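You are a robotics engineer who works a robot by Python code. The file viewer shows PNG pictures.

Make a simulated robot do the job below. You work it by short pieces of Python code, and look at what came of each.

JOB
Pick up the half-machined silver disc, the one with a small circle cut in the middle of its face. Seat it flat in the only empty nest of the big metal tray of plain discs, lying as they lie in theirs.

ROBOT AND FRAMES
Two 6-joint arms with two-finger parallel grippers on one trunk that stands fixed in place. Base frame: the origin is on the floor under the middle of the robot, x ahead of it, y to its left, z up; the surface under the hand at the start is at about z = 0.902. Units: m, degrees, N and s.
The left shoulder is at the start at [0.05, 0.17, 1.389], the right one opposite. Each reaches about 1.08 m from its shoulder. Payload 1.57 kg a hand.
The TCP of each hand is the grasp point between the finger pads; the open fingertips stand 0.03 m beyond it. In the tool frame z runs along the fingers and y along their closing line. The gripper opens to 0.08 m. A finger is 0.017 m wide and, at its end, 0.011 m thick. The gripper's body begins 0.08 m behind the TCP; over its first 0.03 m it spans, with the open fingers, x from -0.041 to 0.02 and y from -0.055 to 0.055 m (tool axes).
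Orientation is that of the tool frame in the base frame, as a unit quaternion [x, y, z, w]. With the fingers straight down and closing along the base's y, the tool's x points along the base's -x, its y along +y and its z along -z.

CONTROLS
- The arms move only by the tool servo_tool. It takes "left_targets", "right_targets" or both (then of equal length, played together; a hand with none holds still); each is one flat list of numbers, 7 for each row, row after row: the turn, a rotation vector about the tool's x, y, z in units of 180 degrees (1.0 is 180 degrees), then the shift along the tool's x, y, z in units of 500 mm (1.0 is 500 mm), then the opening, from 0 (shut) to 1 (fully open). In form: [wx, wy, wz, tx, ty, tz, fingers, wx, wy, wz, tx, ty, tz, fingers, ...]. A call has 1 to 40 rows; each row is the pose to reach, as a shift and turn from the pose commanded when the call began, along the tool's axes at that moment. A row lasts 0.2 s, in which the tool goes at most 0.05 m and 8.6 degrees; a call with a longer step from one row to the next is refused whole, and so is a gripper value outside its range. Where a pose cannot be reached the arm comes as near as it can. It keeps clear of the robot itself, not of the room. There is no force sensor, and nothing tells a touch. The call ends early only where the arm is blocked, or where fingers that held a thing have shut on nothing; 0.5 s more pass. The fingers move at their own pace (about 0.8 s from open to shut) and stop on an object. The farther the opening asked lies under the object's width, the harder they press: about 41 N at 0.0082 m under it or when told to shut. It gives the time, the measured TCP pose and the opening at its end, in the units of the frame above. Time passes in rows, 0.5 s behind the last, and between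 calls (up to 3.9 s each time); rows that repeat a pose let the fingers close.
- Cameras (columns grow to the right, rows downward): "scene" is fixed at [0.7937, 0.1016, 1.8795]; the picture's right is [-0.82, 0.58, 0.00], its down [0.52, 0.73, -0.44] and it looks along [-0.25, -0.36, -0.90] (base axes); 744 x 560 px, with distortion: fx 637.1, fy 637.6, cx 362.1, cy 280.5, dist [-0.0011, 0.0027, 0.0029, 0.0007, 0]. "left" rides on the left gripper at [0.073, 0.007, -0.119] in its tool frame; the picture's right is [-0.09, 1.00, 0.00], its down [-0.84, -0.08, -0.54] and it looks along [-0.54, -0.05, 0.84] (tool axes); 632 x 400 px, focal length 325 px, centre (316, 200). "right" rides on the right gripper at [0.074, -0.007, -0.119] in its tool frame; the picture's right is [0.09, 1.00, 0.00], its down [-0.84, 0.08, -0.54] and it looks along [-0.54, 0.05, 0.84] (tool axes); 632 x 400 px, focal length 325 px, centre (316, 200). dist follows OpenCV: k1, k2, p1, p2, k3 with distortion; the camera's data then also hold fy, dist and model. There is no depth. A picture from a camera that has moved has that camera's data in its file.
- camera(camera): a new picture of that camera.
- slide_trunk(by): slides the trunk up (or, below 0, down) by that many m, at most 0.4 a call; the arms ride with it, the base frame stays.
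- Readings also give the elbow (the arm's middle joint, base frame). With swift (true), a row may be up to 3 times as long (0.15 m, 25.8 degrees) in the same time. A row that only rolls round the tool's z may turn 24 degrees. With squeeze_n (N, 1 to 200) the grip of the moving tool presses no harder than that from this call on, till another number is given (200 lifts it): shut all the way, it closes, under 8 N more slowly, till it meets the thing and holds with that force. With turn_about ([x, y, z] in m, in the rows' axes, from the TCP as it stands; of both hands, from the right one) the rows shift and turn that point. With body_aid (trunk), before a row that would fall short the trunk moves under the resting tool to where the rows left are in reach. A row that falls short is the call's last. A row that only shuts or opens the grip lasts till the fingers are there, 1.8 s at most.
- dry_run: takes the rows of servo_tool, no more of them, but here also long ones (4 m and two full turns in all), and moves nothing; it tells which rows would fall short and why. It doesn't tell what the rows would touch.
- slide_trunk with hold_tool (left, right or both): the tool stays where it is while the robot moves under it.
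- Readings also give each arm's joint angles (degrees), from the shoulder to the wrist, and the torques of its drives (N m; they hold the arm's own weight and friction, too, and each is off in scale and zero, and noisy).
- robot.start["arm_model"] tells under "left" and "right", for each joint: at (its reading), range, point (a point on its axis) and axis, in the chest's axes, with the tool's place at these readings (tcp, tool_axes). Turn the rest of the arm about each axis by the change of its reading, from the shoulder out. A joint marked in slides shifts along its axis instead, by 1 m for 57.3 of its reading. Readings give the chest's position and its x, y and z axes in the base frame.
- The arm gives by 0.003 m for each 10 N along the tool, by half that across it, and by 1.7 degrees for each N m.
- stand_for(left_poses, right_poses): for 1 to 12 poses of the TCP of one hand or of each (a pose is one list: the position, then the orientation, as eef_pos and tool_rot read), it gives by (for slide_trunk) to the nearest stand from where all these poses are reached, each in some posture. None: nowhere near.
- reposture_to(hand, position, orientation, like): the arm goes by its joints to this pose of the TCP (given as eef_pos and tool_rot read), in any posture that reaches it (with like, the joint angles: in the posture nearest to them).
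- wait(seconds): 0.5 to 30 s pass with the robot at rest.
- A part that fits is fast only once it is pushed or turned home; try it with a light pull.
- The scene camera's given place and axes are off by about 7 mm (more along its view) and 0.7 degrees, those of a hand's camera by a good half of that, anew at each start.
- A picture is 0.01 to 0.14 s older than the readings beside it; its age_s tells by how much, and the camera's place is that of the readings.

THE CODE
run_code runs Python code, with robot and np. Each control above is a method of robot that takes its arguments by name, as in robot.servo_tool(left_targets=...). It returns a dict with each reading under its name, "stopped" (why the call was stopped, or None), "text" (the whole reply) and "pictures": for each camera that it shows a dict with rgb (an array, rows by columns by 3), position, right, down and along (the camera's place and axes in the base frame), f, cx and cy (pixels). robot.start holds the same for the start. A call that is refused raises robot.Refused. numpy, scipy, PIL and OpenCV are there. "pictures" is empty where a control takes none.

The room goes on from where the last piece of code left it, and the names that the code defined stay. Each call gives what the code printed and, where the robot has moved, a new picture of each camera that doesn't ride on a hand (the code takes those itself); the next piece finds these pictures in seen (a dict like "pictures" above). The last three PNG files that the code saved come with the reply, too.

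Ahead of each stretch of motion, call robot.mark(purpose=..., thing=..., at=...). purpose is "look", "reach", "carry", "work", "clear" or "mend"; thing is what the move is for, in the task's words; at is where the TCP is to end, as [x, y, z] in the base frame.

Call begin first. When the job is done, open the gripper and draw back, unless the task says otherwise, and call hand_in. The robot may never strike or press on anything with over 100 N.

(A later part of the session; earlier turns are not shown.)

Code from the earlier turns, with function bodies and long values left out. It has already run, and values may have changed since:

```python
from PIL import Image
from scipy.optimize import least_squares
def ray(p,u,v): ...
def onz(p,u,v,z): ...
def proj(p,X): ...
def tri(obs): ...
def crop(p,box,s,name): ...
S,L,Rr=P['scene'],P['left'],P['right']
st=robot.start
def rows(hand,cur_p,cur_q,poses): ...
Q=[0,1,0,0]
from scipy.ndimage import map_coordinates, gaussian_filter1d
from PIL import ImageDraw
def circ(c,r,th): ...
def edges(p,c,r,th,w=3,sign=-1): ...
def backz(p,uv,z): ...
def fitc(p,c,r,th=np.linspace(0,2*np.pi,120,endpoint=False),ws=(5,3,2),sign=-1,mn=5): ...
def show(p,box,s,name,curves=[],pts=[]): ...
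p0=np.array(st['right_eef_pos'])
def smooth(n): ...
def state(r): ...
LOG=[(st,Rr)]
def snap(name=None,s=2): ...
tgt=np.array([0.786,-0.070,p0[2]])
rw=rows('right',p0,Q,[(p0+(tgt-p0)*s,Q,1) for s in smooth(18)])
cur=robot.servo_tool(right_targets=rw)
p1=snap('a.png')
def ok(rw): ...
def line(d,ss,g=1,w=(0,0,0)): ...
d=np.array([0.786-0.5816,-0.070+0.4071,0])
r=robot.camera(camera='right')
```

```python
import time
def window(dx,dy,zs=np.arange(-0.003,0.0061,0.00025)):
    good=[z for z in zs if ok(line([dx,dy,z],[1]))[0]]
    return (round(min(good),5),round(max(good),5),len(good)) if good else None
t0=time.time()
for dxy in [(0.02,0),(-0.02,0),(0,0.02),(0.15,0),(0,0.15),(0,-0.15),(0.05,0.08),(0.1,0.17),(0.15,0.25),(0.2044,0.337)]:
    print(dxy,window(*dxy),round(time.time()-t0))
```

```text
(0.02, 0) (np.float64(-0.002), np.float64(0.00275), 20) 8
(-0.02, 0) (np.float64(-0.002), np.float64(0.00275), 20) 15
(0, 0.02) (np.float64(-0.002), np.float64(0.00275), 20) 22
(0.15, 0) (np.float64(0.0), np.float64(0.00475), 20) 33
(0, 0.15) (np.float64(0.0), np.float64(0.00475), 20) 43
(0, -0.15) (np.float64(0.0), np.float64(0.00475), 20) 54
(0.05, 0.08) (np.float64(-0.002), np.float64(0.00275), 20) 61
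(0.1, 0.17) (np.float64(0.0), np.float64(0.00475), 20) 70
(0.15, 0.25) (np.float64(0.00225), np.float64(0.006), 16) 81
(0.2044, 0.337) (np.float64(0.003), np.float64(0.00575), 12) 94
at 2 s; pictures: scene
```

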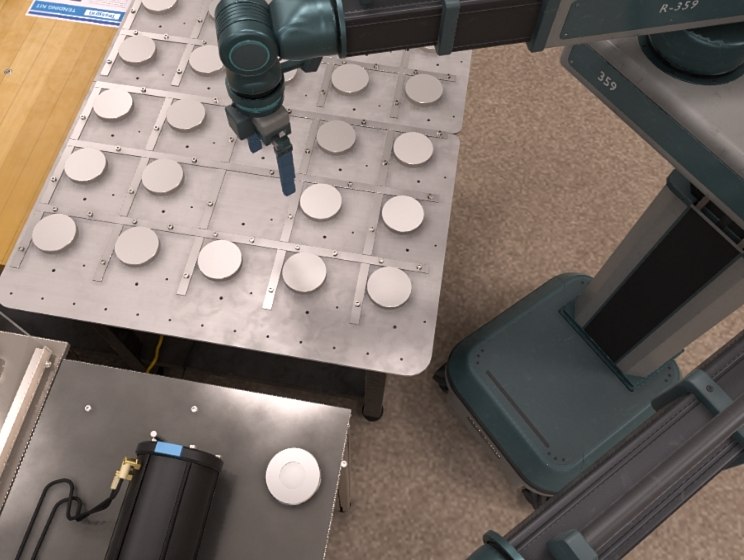

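```python
import re
def brief(rw):
    o,t=ok(rw)
    return 'OK' if o else re.sub(r"the arm can't take that pose from this posture;|right hand would fall short:|with body_aid.*",'',t)
u=d/np.linalg.norm(d)
for step,n in [(0.005,40),(0.01,39),(0.02,20),(0.03,13),(0.04,10),(0.049,8)]:
    for dz in [0,0.0004,0.001,0.002]:
        rw=[]
        for i in range(1,n+1): rw+=line(u*step*i+[0,0,dz],[1])
        print(step,dz,brief(rw))
print(robot.dry_run(right_targets=line(d,[1])).keys())
```

```text
0.005 0  row 5, 6, 7, 8, 9, 10, 11, 12, 13, 20, 28, 29, 33, 37, 38 (row 5:  short by 0.006 m and 0.0 degrees; no clear posture reaches the last pose from here; 
0.005 0.0004  row 5, 6, 7, 8, 9, 10, 11, 12, 33 (row 5:  short by 0.006 m and 0.0 degrees; no clear posture reaches the last pose from here; 
0.005 0.001 OK
0.005 0.002 OK
0.01 0  row 5, 6, 7, 8, 9, 10, 11, 12, 20, 28, 33, 37, 38 (row 5:  short by 0.011 m and 0.0 degrees; no clear posture reaches the last pose from here; 
0.01 0.0004  row 5, 6, 7, 8, 9, 10, 11, 12, 33 (row 5:  short by 0.011 m and 0.0 degrees; no clear posture reaches the last pose from here; 
0.01 0.001 OK
0.01 0.002 OK
0.02 0  row 5, 6, 7, 8, 9, 10, 11, 12 (row 5:  short by 0.021 m and 0.0 degrees; no clear posture reaches the last pose from here; 
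0.02 0.0004  row 5, 6, 7, 8, 9, 10, 11, 12 (row 5:  short by 0.021 m and 0.0 degrees; no clear posture reaches the last pose from here; 
0.02 0.001  row 5, 6, 7, 9 (row 5:  short by 0.01 m and 0.0 degrees; no clear posture reaches the last pose from here; 
0.02 0.002 OK
0.03 0  row 5, 6, 7, 8, 9, 10, 11, 12 (row 5:  short by 0.031 m and 0.0 degrees; no clear posture reaches the last pose from here; 
0.03 0.0004  row 5, 6, 7, 8, 9, 10, 11, 12 (row 5:  short by 0.021 m and 0.0 degrees; no clear posture reaches the last pose from here; 
0.03 0.001  row 5, 6, 7, 9 (row 5:  short by 0.011 m and 0.0 degrees; no clear posture reaches the last pose from here; 
0.03 0.002 OK
0.04 0  row 5, 6, 7, 8, 9, 10 (row 5:  short by 0.041 m and 0.0 degrees; no clear posture reaches the last pose from here; 
0.04 0.0004  row 5, 6, 7, 8, 9, 10 (row 5:  short by 0.031 m and 0.0 degrees; no clear posture reaches the last pose from here; 
0.04 0.001  row 5, 6, 7, 9 (row 5:  short by 0.02 m and 0.0 degrees; no clear posture reaches the last pose from here; 
0.04 0.002 OK
0.049 0  row 5, 6, 7, 8 (row 5:  short by 0.05 m and 0.0 degrees; no clear posture reaches the last pose from here; 
0.049 0.0004  row 5, 6, 7, 8 (row 5:  short by 0.037 m and 0.0 degrees; no clear posture reaches the last pose from here; 
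0.049 0.001  row 5, 6, 7 (row 5:  short by 0.025 m and 0.0 degrees; no clear posture reaches the last pose from here; 
0.049 0.002 OK
dict_keys(['stopped', 'text', 'right hand would fall short', 'pictures'])
at 2 s; pictures: scene
```

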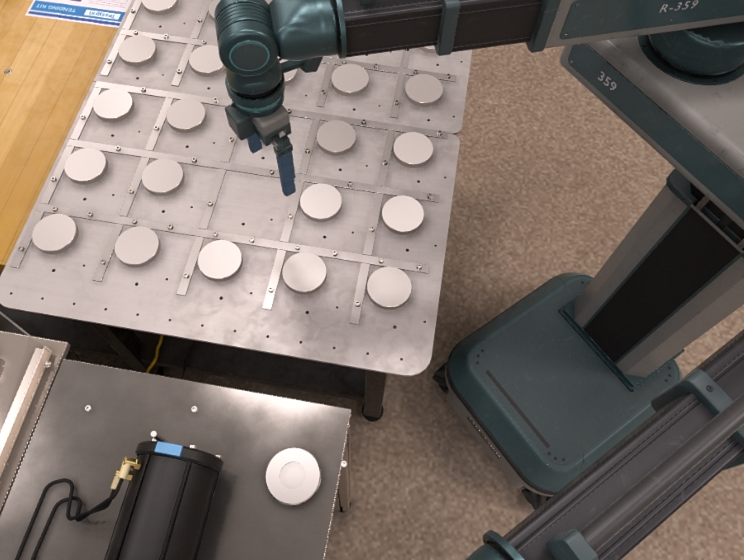

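```python
def like(x,y,yaw=0):
    a=np.degrees(np.arctan2(y+0.171,x-0.0505)); r=np.hypot(y+0.171,x-0.0505); s=5.48+(r-0.5915)*57.3/2
    return [float(v) for v in [-a,0,s,s,0,-90,a-yaw]]
print(like(0.786,-0.070))
robot.mark(purpose='reach',thing='half-machined silver disc',at=[0.786,-0.070,1.007])
try:
    cur=robot.reposture_to(hand='right',position=[0.786,-0.070,1.168],orientation=[0,1,0,0],like=like(0.786,-0.070)); print(cur['text'])
    p2=snap('a.png'); print({k:v for k,v in p2.items() if k!='rgb'})
except robot.Refused as e: print('refused',e)
```

```text
[-7.819041553532845, 0.0, 9.803352341286178, 9.803352341286178, 0.0, -90.0, 7.819041553532845]
clock: 4.3
left_eef_pos: [0.7931, 0.1708, 1.1683]
left_tool_rot: [0.0, 1.0, 0.001, 0.0]
left_width: 0.0799
left_joint angles: [0.0, 0.0, 9.8, 9.8, -0.1, -90.0, 0.0]
left_joint torques: [0.31, -0.04, 0.26, -0.14, 0.0, -0.02, -0.06]
left_elbow: [0.6932, 0.1684, 1.3896]
right_eef_pos: [0.7888, -0.0686, 1.1666]
right_tool_rot: [0.0, 1.0, 0.0, -0.001]
right_width: 0.0798
right_joint angles: [-7.8, 0.0, 9.8, 9.8, 0.0, -90.0, 7.8]
right_joint torques: [0.49, -0.05, -0.4, -0.33, 0.1, 0.06, -0.04]
right_elbow: [0.6834, -0.0815, 1.3869]
trunk travel left (down, up): [-0.894, 0.076]
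chest position: [0.0033, 0.0003, 1.3894]
chest axes: [[1.0, 0.0001, -0.0018], [-0.0001, 1.0, -0.0001], [0.0018, 0.0001, 1.0]]
{'position': array([ 0.714 , -0.0751,  1.2871]), 'right': array([-0.0926,  0.9958,  0.0004]), 'down': array([0.8374, 0.0776, 0.5411]), 'along': array([ 0.5387,  0.0504, -0.841 ]), 'f': 324.9, 'cx': 316.0, 'cy': 200.0, 'age_s': 0.045}
at 4 s; pictures: scene, a.png
```

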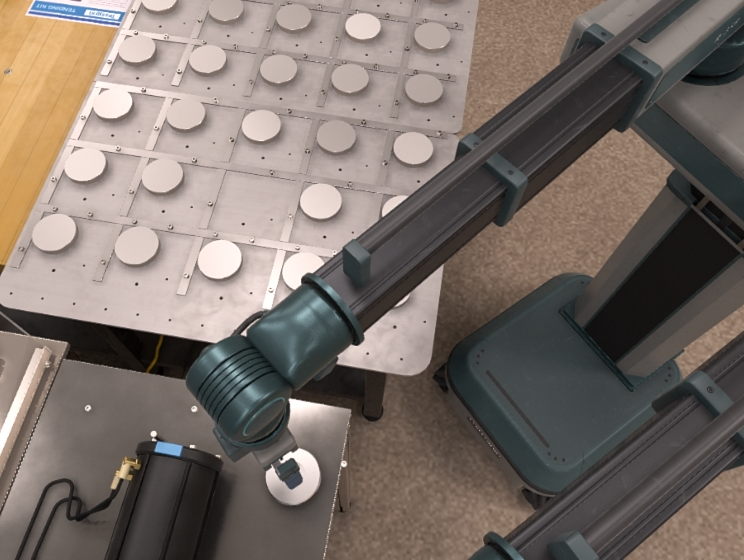

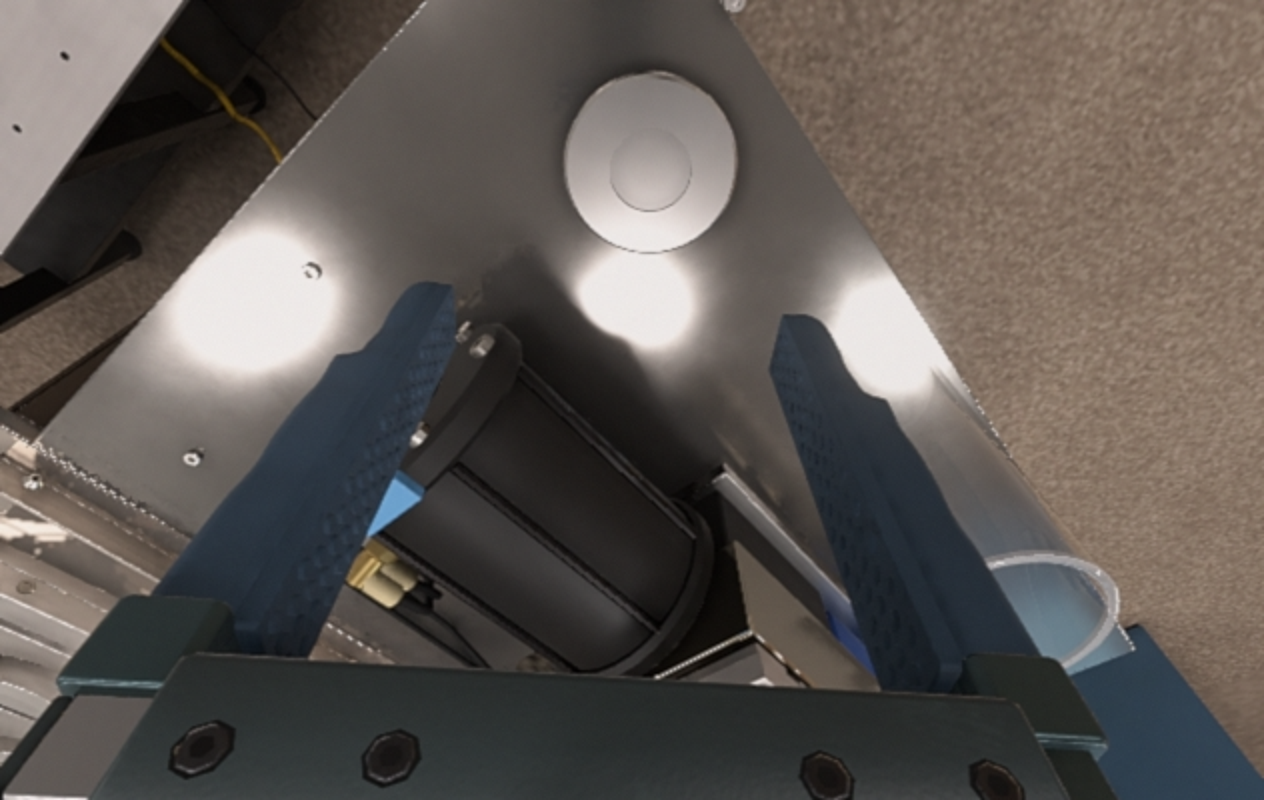

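```python
TH=np.linspace(0,2*np.pi,200)
for z in [0.982,0.985,0.988]:
    print('p2',fitc(p2,onz(p2,325,81,z),0.037,ws=(3,2))[:3]); print('p1',fitc(p1,onz(p1,570,274,z),0.037,ws=(3,2,1.5))[:3])
c,r,_,e=fitc(p2,onz(p2,325,81,0.985),0.037,ws=(3,2))
show(p2,(270,25,380,135),9,'a.png',[],e)
print('tube rim',tri([(p2,522,306),(L,190,301)]))
print('screw',tri([(p2,155.5,135),(S,194,408.5)]),tri([(p2,96,228.5),(S,87.5,408)]))
ims=[Image.fromarray(p2['rgb']).crop(b).resize((640,800),Image.BICUBIC) for b in [(180,130,244,210),(370,145,434,225)]]
ims2=[Image.fromarray(p1['rgb']).crop(b).resize((640,800),Image.BICUBIC) for b in [(180,130,244,210),(370,145,434,225)]]
for n,I in (('b.png',ims),('c.png',ims2)):
    W=Image.new('RGB',(1280,800)); W.paste(I[0],(0,0)); W.paste(I[1],(640,0)); W=W.point(lambda v:int(255*(v/255)**0.6)); W.save(n)
```

```text
p2 (array([ 0.7837, -0.0606,  0.982 ]), np.float64(0.03906654732464399), np.float64(0.00018726635036875675))
p1 (array([ 0.7887, -0.0541,  0.982 ]), np.float64(0.03799144133074969), np.float64(0.00019669351520050504))
p2 (array([ 0.783 , -0.0607,  0.985 ]), np.float64(0.038682173132783715), np.float64(0.00018174187677816311))
p1 (array([ 0.7859, -0.0576,  0.985 ]), np.float64(0.03760926835224167), np.float64(0.00019929557567363587))
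p2 (array([ 0.7823, -0.0608,  0.988 ]), np.float64(0.03830694891453139), np.float64(0.00017546438312478208))
p1 (array([ 0.7832, -0.0612,  0.988 ]), np.float64(0.03724126509546261), np.float64(0.00020342529623066166))
tube rim (array([0.8795, 0.0789, 1.1441]), [np.float64(0.002162303526765301), np.float64(0.0021623035267653106)])
screw (array([ 0.8549, -0.2325,  0.9655]), [np.float64(0.002428894436008227), np.float64(0.0024288944360083904)]) (array([ 0.9787, -0.3193,  0.9754]), [np.float64(0.0017206476052060472), np.float64(0.0017206476052058757)])
at 4 s; pictures: a.png, b.png, c.png
```

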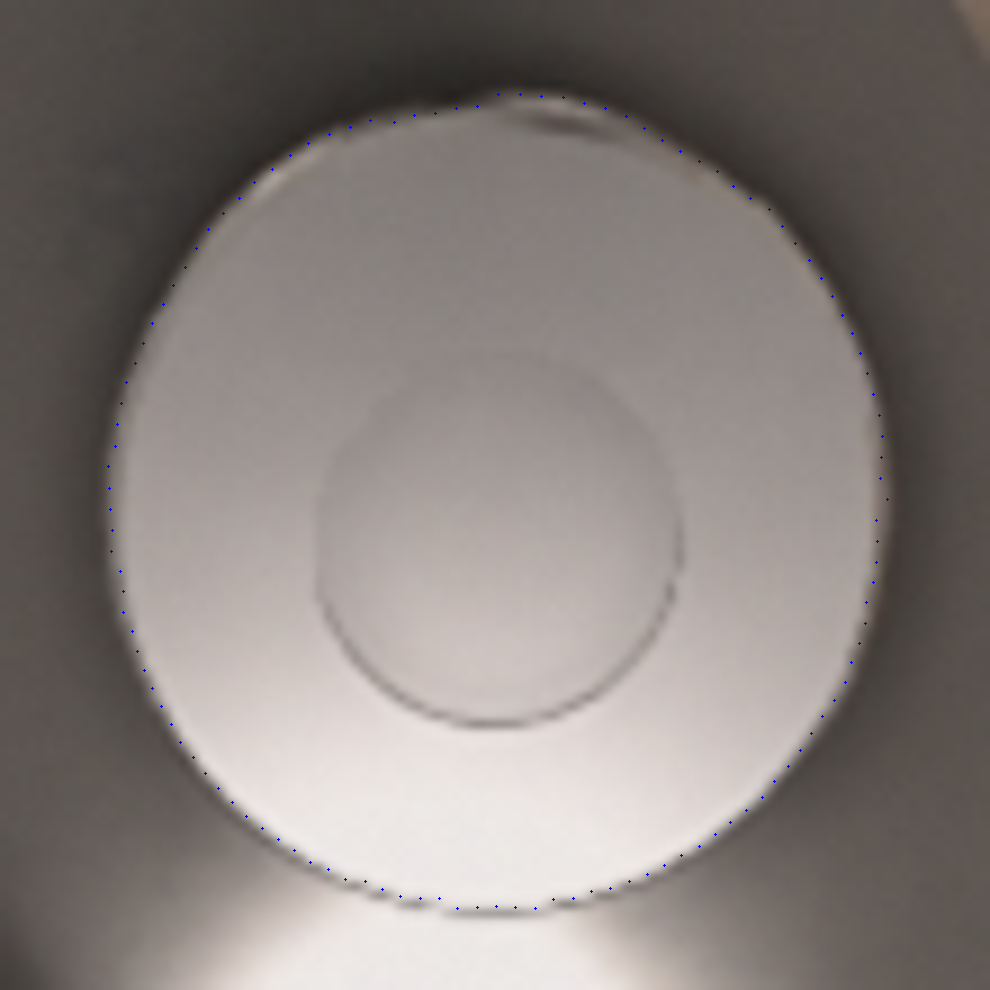

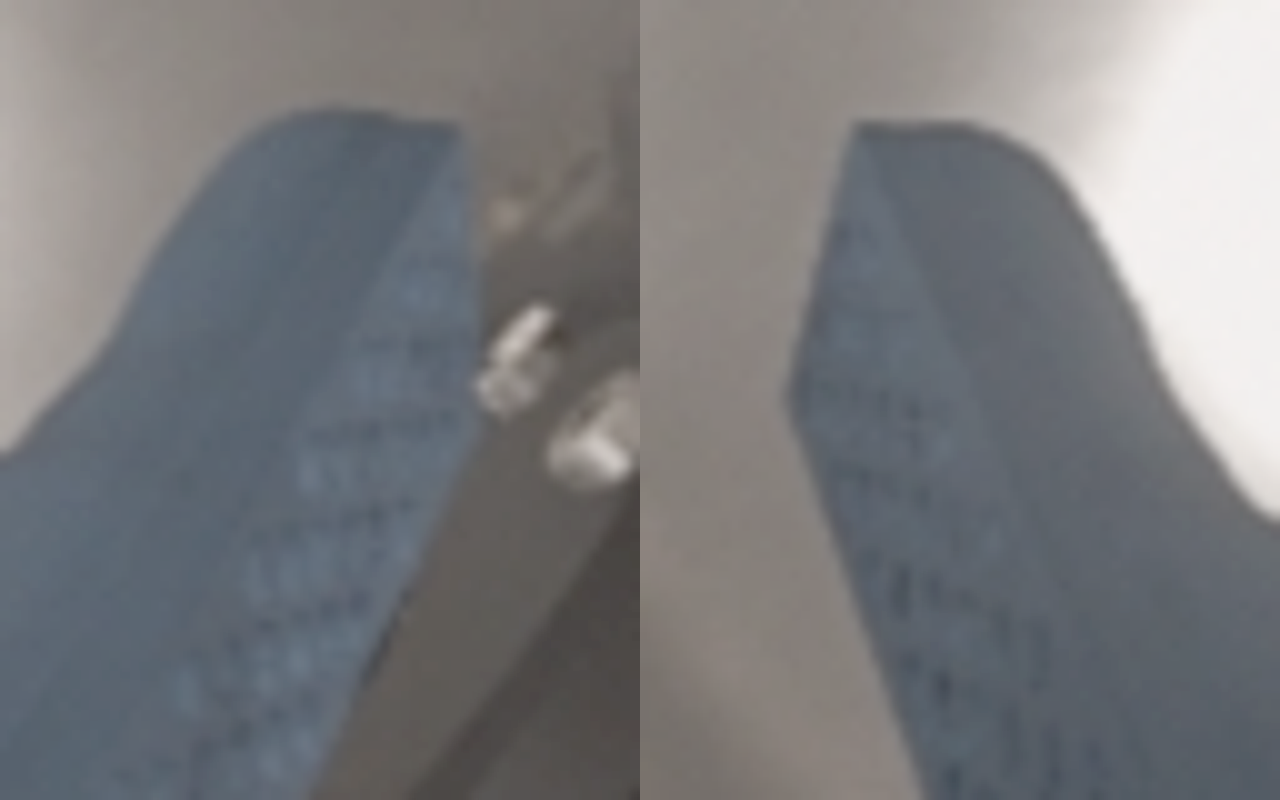

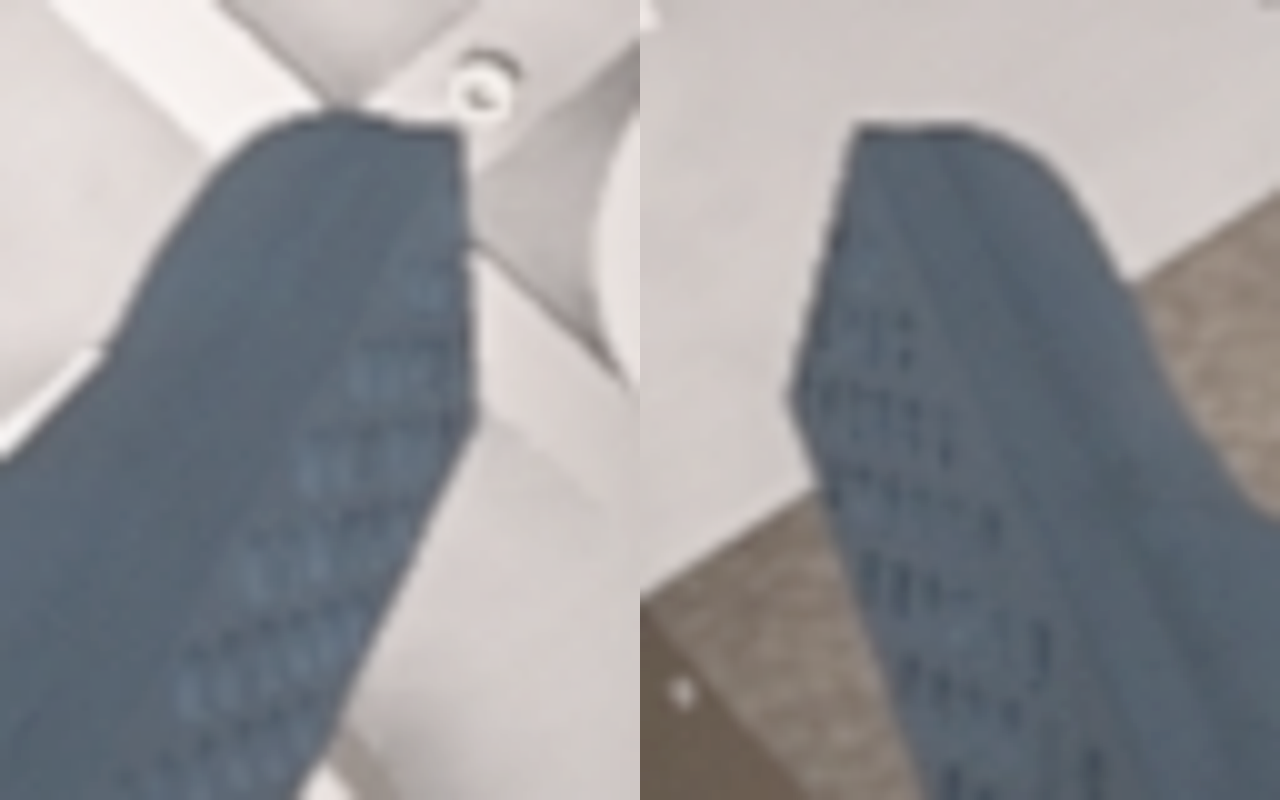

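```python
FT=[(225.7,142.1),(227.5,171.7),(391.0,156.8),(384.4,184.8)]
for dz in [0.145,0.147,0.149,0.151]:
    X=backz(p2,FT,p2['position'][2]-dz)-p2['position']
    print(dz,X[:,:2].ravel(),'gap',X[2,1]-X[0,1],X[3,1]-X[1,1],'mid',X.mean(0))
L2=robot.camera(camera='left')['pictures']['left']
rimR=[(497,282),(510,278),(525,277.5),(545,283),(556,295),(558,308),(552,321),(535,334)]
rimL=[(197,267),(215,272),(233,285),(243,303),(241,320),(226,333),(205,337),(185,335),(171,332)]
def res(q):
    X=np.vstack([backz(p2,rimR,q[2]),backz(L,rimL,q[2])]); return np.hypot(X[:,0]-q[0],X[:,1]-q[1])-q[3]
f=least_squares(res,[0.88,0.079,1.14,0.03]); print(f.x,f.fun)
crop(seen['scene'],(170,260,380,520),4,'a.png')
```

```text
0.145 [ 0.0642 -0.0371  0.0802 -0.0372  0.0645  0.0429  0.0804  0.0429] gap 0.08002826415553826 0.08007668987724911 mid [ 0.0723  0.0029 -0.145 ]
0.147 [ 0.0651 -0.0377  0.0813 -0.0377  0.0654  0.0435  0.0815  0.0435] gap 0.08113210228182158 0.08118119594452153 mid [ 0.0733  0.0029 -0.147 ]
0.149 [ 0.066  -0.0382  0.0824 -0.0382  0.0663  0.0441  0.0826  0.0441] gap 0.08223594040810484 0.08228570201179392 mid [ 0.0743  0.003  -0.149 ]
0.151 [ 0.0669 -0.0387  0.0835 -0.0387  0.0672  0.0447  0.0837  0.0447] gap 0.08333977853438813 0.08339020807906633 mid [ 0.0753  0.003  -0.151 ]
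[0.892  0.0739 1.1389 0.0363] [-0.0006  0.0006  0.0004 -0.0005 -0.0014 -0.0005  0.0009  0.0007  0.0003
  0.0011  0.0001 -0.0008 -0.0004  0.0004 -0.0001 -0.0007  0.0004]
at 4 s; pictures: a.png
```

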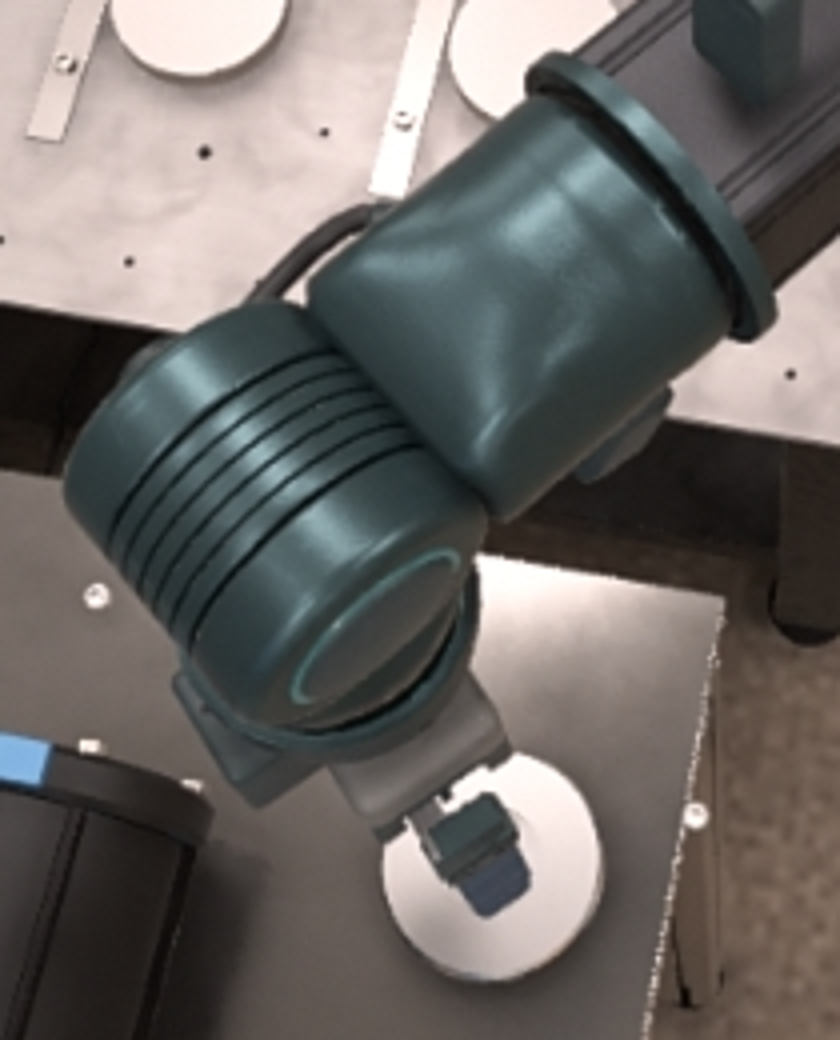

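```python
robot.mark(purpose='reach',thing='half-machined silver disc',at=[0.784,-0.058,1.007])
cur=robot.slide_trunk(by=-0.135); print(cur['text'])
p3=snap('a.png'); print({k:v for k,v in p3.items() if k!='rgb'})
L3=robot.camera(camera='left')['pictures']['left']; crop(L3,(0,0,632,400),2,'b.png')
for z in [0.985,0.988,0.991]:
    print('p3',fitc(p3,[0.7823,-0.0608,z],0.038,ws=(8,4,2))[:3])
c,r,_,e=fitc(p3,[0.7823,-0.0608,0.988],0.038,ws=(8,4,2))
show(p3,(210,50,430,230),6,'c.png',[circ(c,r,TH)],e)
```

```text
clock: 6.5
left_eef_pos: [0.7943, 0.1697, 1.0327]
left_tool_rot: [0.0, 1.0, 0.001, 0.001]
left_width: 0.0799
left_joint angles: [0.0, 0.0, 9.8, 9.8, -0.1, -90.0, 0.1]
left_joint torques: [0.02, -0.1, 0.44, -0.15, 0.0, -0.02, -0.04]
left_elbow: [0.6918, 0.17, 1.2537]
right_eef_pos: [0.7864, -0.0705, 1.0328]
right_tool_rot: [0.0, 1.0, 0.0, -0.001]
right_width: 0.0798
right_joint angles: [-7.7, 0.0, 9.8, 9.8, 0.0, -90.0, 7.7]
right_joint torques: [-0.44, -0.06, 0.3, 0.31, 0.03, -0.01, 0.01]
right_elbow: [0.6852, -0.0884, 1.2553]
trunk travel left (down, up): [-0.759, 0.211]
chest position: [0.0014, 0.0004, 1.254]
chest axes: [[1.0, 0.0, -0.0016], [0.0, 1.0, -0.0001], [0.0016, 0.0001, 1.0]]
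{'position': array([ 0.7131, -0.0767,  1.1529]), 'right': array([-0.0923,  0.9958,  0.0005]), 'down': array([0.8386, 0.0774, 0.5393]), 'along': array([ 0.5369,  0.0502, -0.8422]), 'f': 324.9, 'cx': 316.0, 'cy': 200.0, 'age_s': 0.031}
p3 (array([ 0.7852, -0.0611,  0.985 ]), np.float64(0.03955020146088751), np.float64(0.00017526562105311255))
p3 (array([ 0.7839, -0.0614,  0.988 ]), np.float64(0.03884585118039363), np.float64(0.00017644492865306893))
p3 (array([ 0.7826, -0.0616,  0.991 ]), np.float64(0.03813705868937013), np.float64(0.0001708314294639711))
at 6 s; pictures: scene, a.png, b.png, c.png
```

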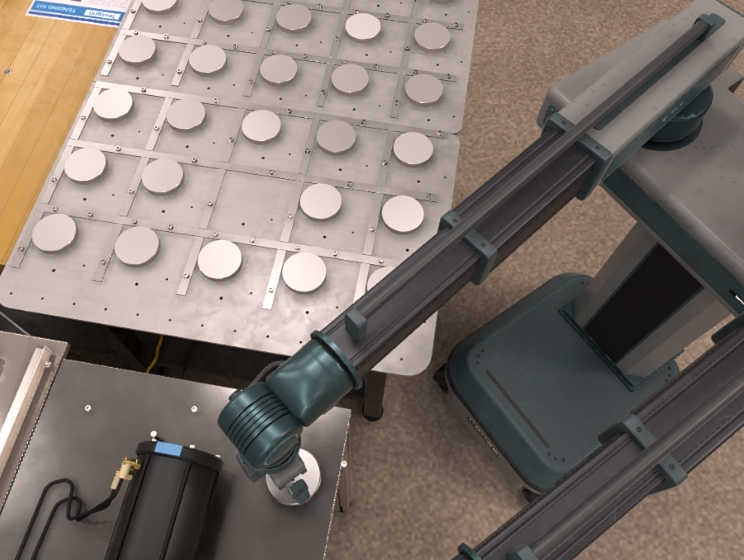

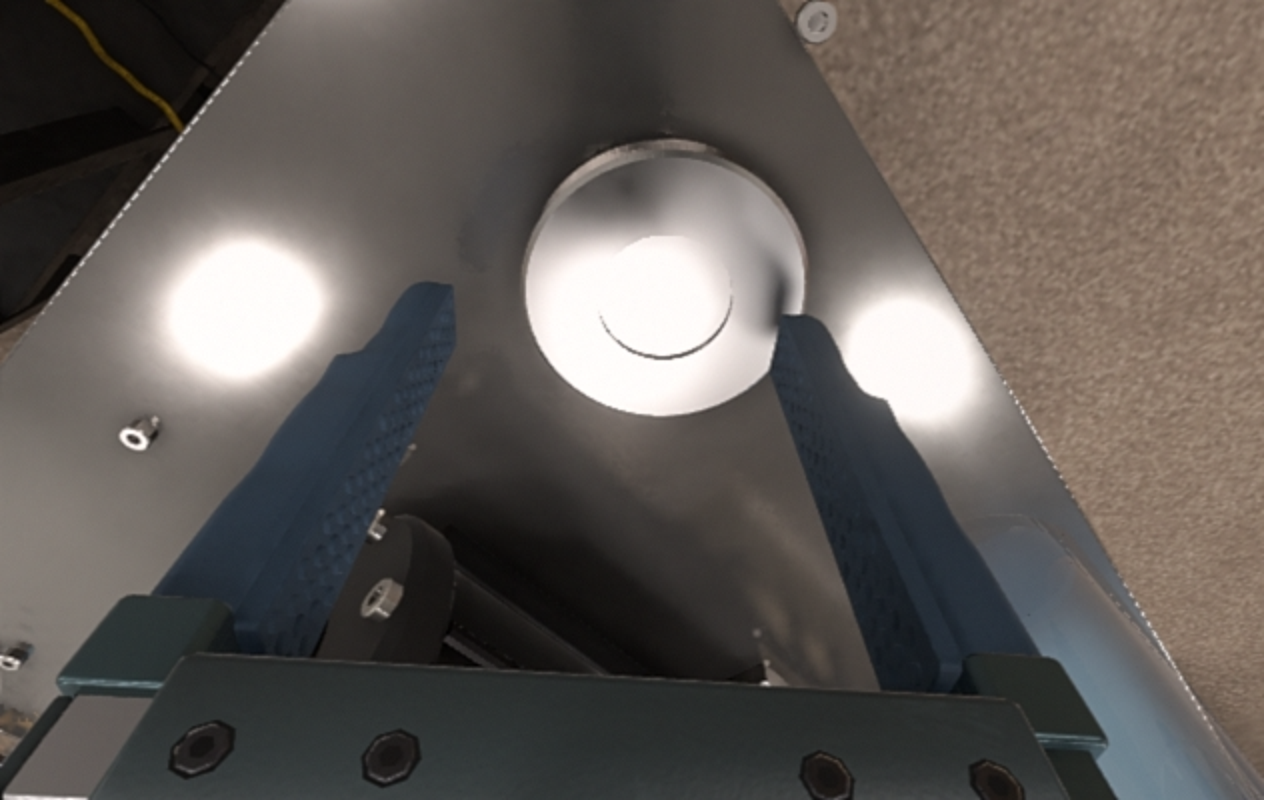

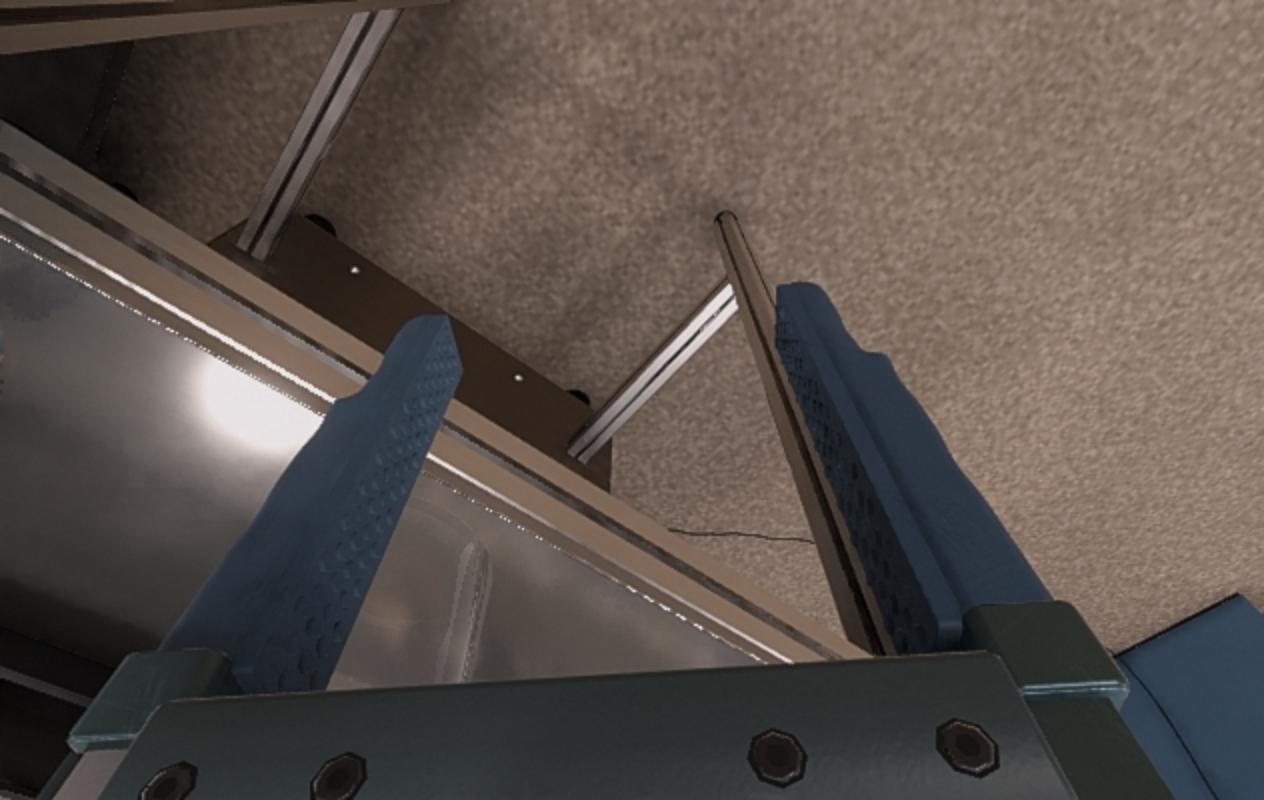

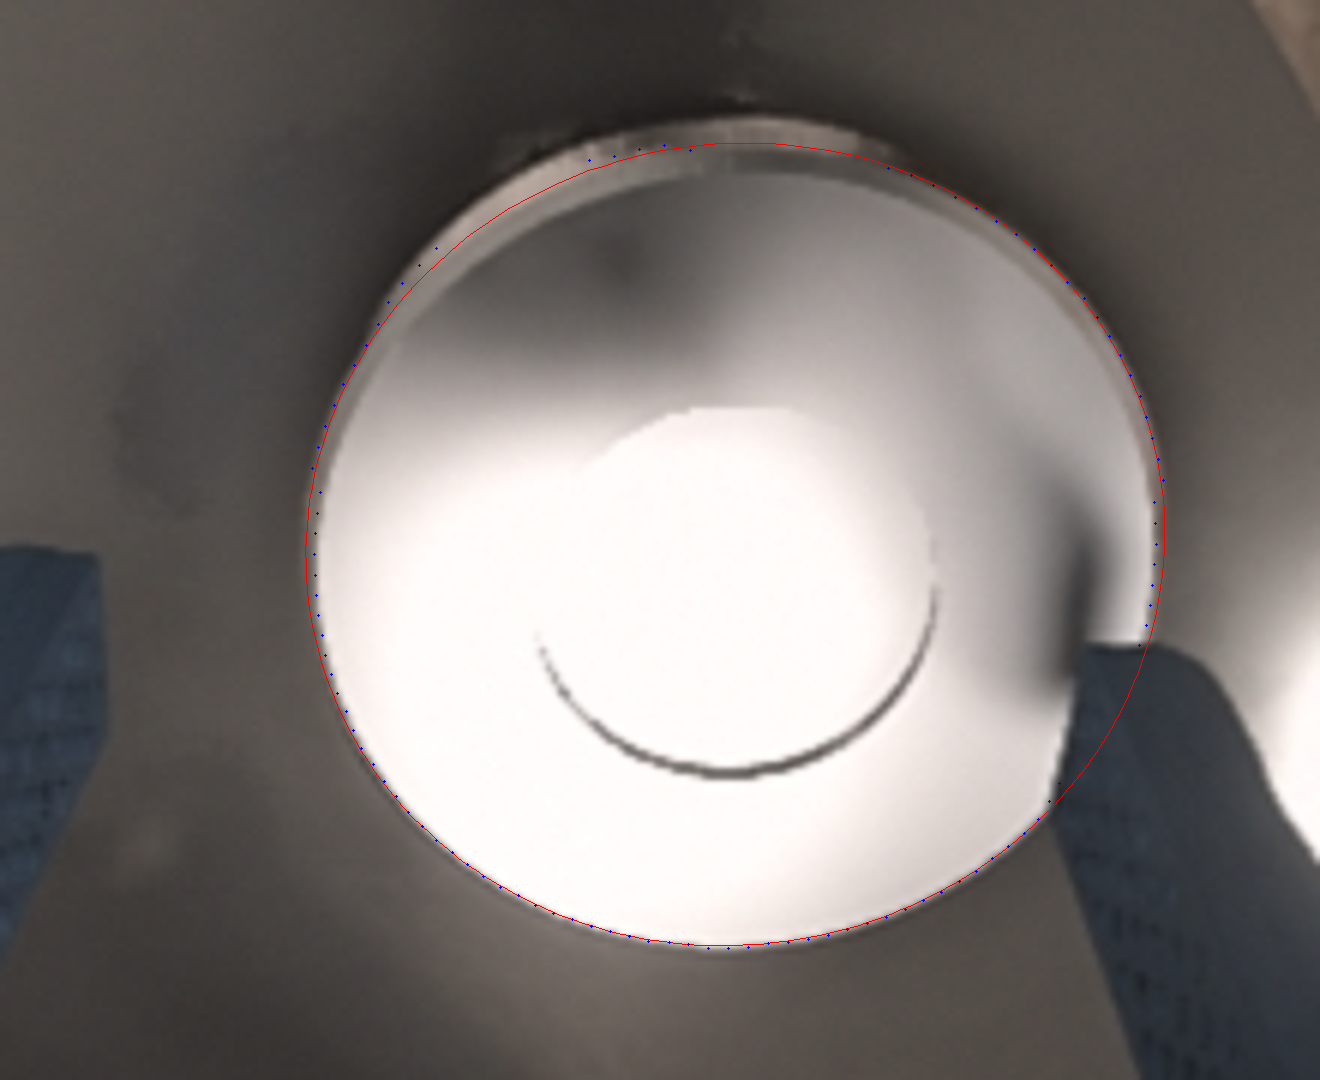

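```python
def px(pts,box,s): return [(box[0]+x/s-.5,box[1]+y/s-.5) for x,y in pts]
def cf(X):
    f=least_squares(lambda q:np.hypot(X[:,0]-q[0],X[:,1]-q[1])-q[2],[X[:,0].mean(),X[:,1].mean(),0.037]); return f.x,np.abs(f.fun).max()
top3=px([(317,560),(715,172),(1154,545),(725,947),(400,335),(1050,286),(400,797),(975,868),(550,214),(900,200),(550,912)],(210,50),6)
for z in [0.990,0.992,0.994]: print(z,cf(backz(p3,top3,z)))
ztop=0.9928
q,_=cf(backz(p3,top3,ztop)); cD=np.array([q[0],q[1],ztop]); rt=q[2]
RD=0.0381; ch=0.0015
def model(c,t=0.0127): return [circ(c,rt,TH),circ(c-[0,0,ch],RD,TH),circ(c-[0,0,t],RD,TH)]
show(p3,(250,55,415,220),7,'a.png',model(cD))
topL=px([(80,370),(270,205),(500,275),(700,550),(530,777),(230,655),(620,385),(660,730),(130,250)],(0,30),7)
for z in [0.985,0.988,0.991]: print('L',z,cf(backz(L,topL,z)))
zl=least_squares(lambda z:cf(backz(L,topL,z[0]))[0][2]-rt,[0.988],diff_step=1e-3).x[0]; ql,_=cf(backz(L,topL,zl)); print(zl,ql)
show(L,(0,45,130,150),9,'b.png',model(np.array([ql[0],ql[1],zl])))
c1,r1,_,_=fitc(p1,onz(p1,570,274,0.991),0.037,ws=(3,2,1.5)); print(c1,r1)
show(p1,(520,230,615,305),12,'c.png',model(c1))
FM=backz(p3,FT,p3['position'][2]-0.1446).mean(0); print('fingers',FM,'disc',cD,cD-FM)
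```

```text
0.99 (array([ 0.7841, -0.0614,  0.0375]), np.float64(0.00042849541316827833))
0.992 (array([ 0.7832, -0.0616,  0.037 ]), np.float64(0.00042323457325434133))
0.994 (array([ 0.7823, -0.0618,  0.0365]), np.float64(0.0004179737333470379))
L 0.985 (array([ 0.7858, -0.071 ,  0.0378]), np.float64(0.0005457727510517901))
L 0.988 (array([ 0.7851, -0.0685,  0.0375]), np.float64(0.000540334962200302))
L 0.991 (array([ 0.7845, -0.0661,  0.0371]), np.float64(0.0005348971733842439))
0.9929948443491925 [ 0.784  -0.0645  0.0368]
[ 0.7804 -0.0647  0.991 ] 0.03688358402169889
fingers [ 0.7848 -0.0739  1.0083] disc [ 0.7828 -0.0616  0.9928] [-0.002   0.0122 -0.0155]
at 6 s; pictures: a.png, b.png, c.png
```

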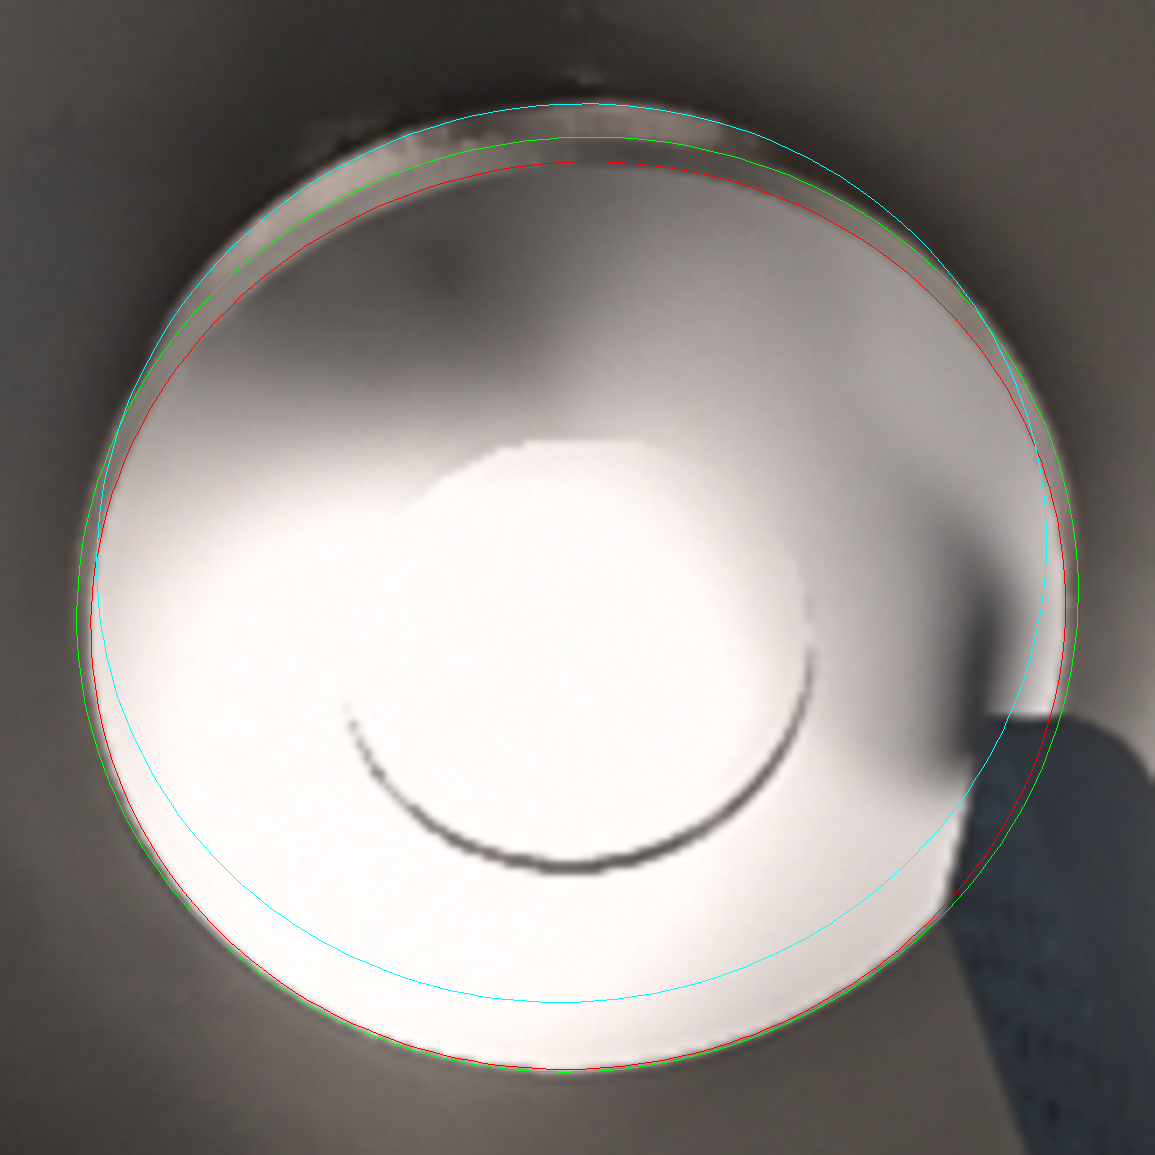

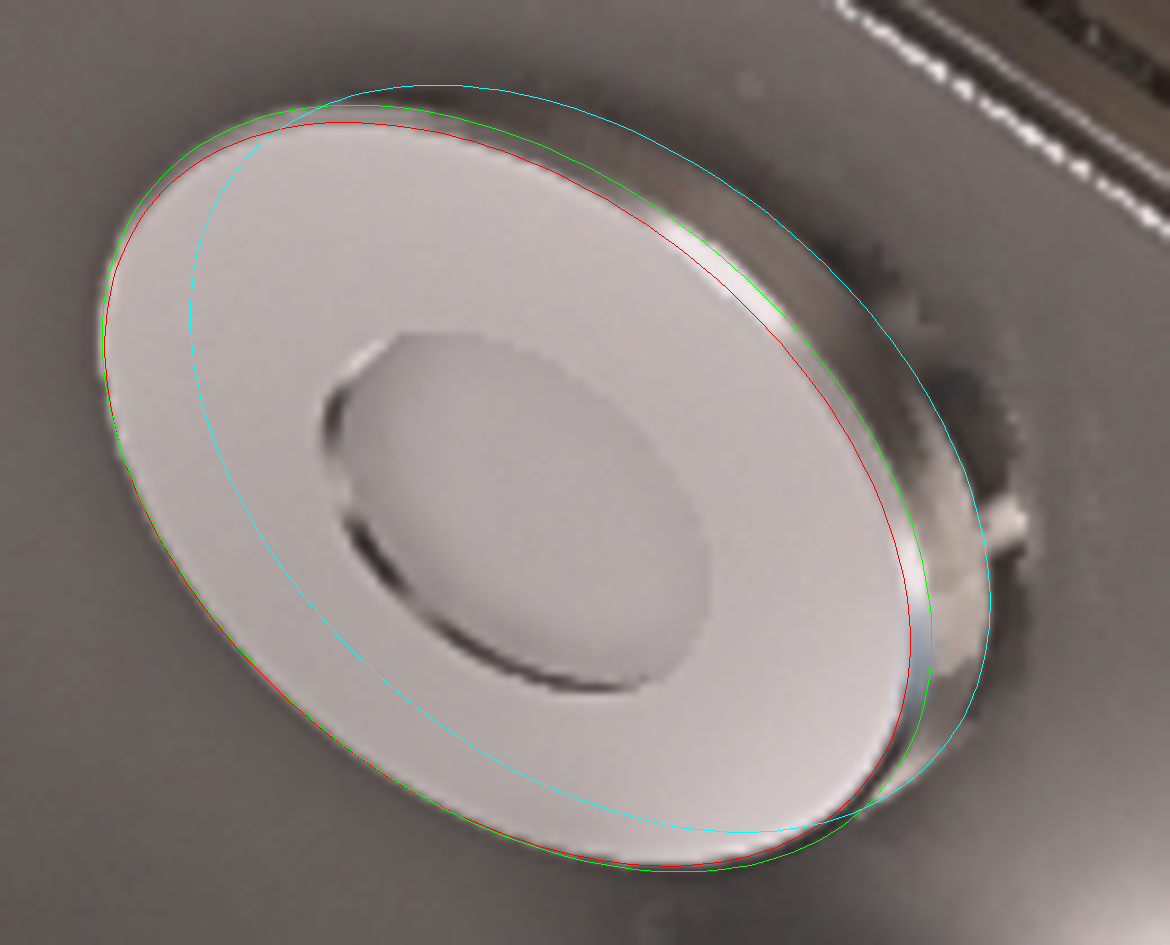

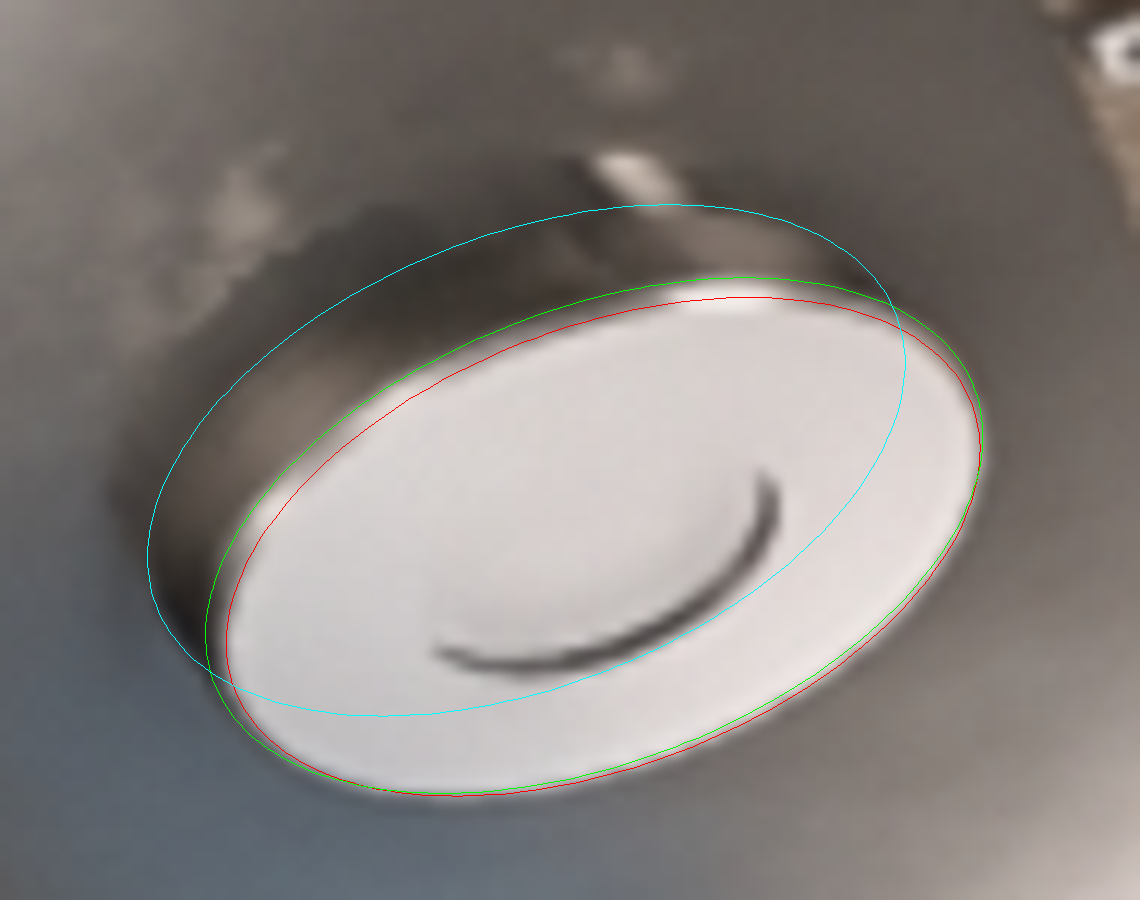

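```python
def nudge(d,n=3,g=1,**kw):
    rw=line(np.array(d,float),smooth(n),g)
    o,t=ok(rw)
    if not o: print('NOT MOVED',t); return None
    r=robot.servo_tool(right_targets=rw,**kw); return r
robot.mark(purpose='reach',thing='half-machined silver disc',at=[0.7845,-0.058,1.009])
r=nudge([-0.002,0.0122,0])
if r: cur=r
print(cur['text'])
p4=snap('a.png'); print({k:v for k,v in p4.items() if k!='rgb'})
FM=backz(p4,FT,p4['position'][2]-0.1446).mean(0)
c,r_,m,e=fitc(p4,[cD[0],cD[1],p4['position'][2]-0.1601],rt,th=np.radians(np.linspace(-100,100,90)),ws=(6,3,2),mn=15); print(c,r_,m,c-FM)
show(p4,(205,50,415,230),6,'c.png',model(c),e)
```

```text
clock: 7.6
left_eef_pos: [0.7945, 0.1697, 1.0326]
left_tool_rot: [0.0, 1.0, 0.001, 0.0]
left_width: 0.0799
left_joint angles: [0.0, 0.0, 9.8, 9.8, -0.1, -90.0, 0.1]
left_joint torques: [0.19, -0.07, -0.27, -0.07, 0.0, -0.01, -0.04]
left_elbow: [0.6937, 0.1681, 1.2551]
right_eef_pos: [0.785, -0.0571, 1.0319]
right_tool_rot: [0.0, 1.0, 0.0, -0.001]
right_width: 0.0798
right_joint angles: [-8.7, 0.0, 9.8, 9.8, 0.0, -90.0, 8.7]
right_joint torques: [-0.31, -0.02, -0.33, -0.25, 0.06, -0.01, -0.01]
right_elbow: [0.682, -0.0752, 1.2526]
right joints allow a turn about the tool's z of: [160.0, -180.0]
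trunk travel left (down, up): [-0.759, 0.211]
chest position: [0.0016, 0.0004, 1.254]
chest axes: [[1.0, 0.0, -0.0017], [0.0, 1.0, -0.0002], [0.0017, 0.0002, 1.0]]
{'position': array([ 0.7111, -0.0648,  1.1528]), 'right': array([-0.092 ,  0.9958,  0.0003]), 'down': array([0.8382, 0.0773, 0.5399]), 'along': array([ 0.5376,  0.0499, -0.8418]), 'f': 324.9, 'cx': 316.0, 'cy': 200.0, 'age_s': 0.02}
[ 0.7824 -0.062   0.9927] 0.03707712330907281 8.194997702601695e-05 [-0.0006 -0.     -0.0155]
at 8 s; pictures: scene, a.png, c.png
```

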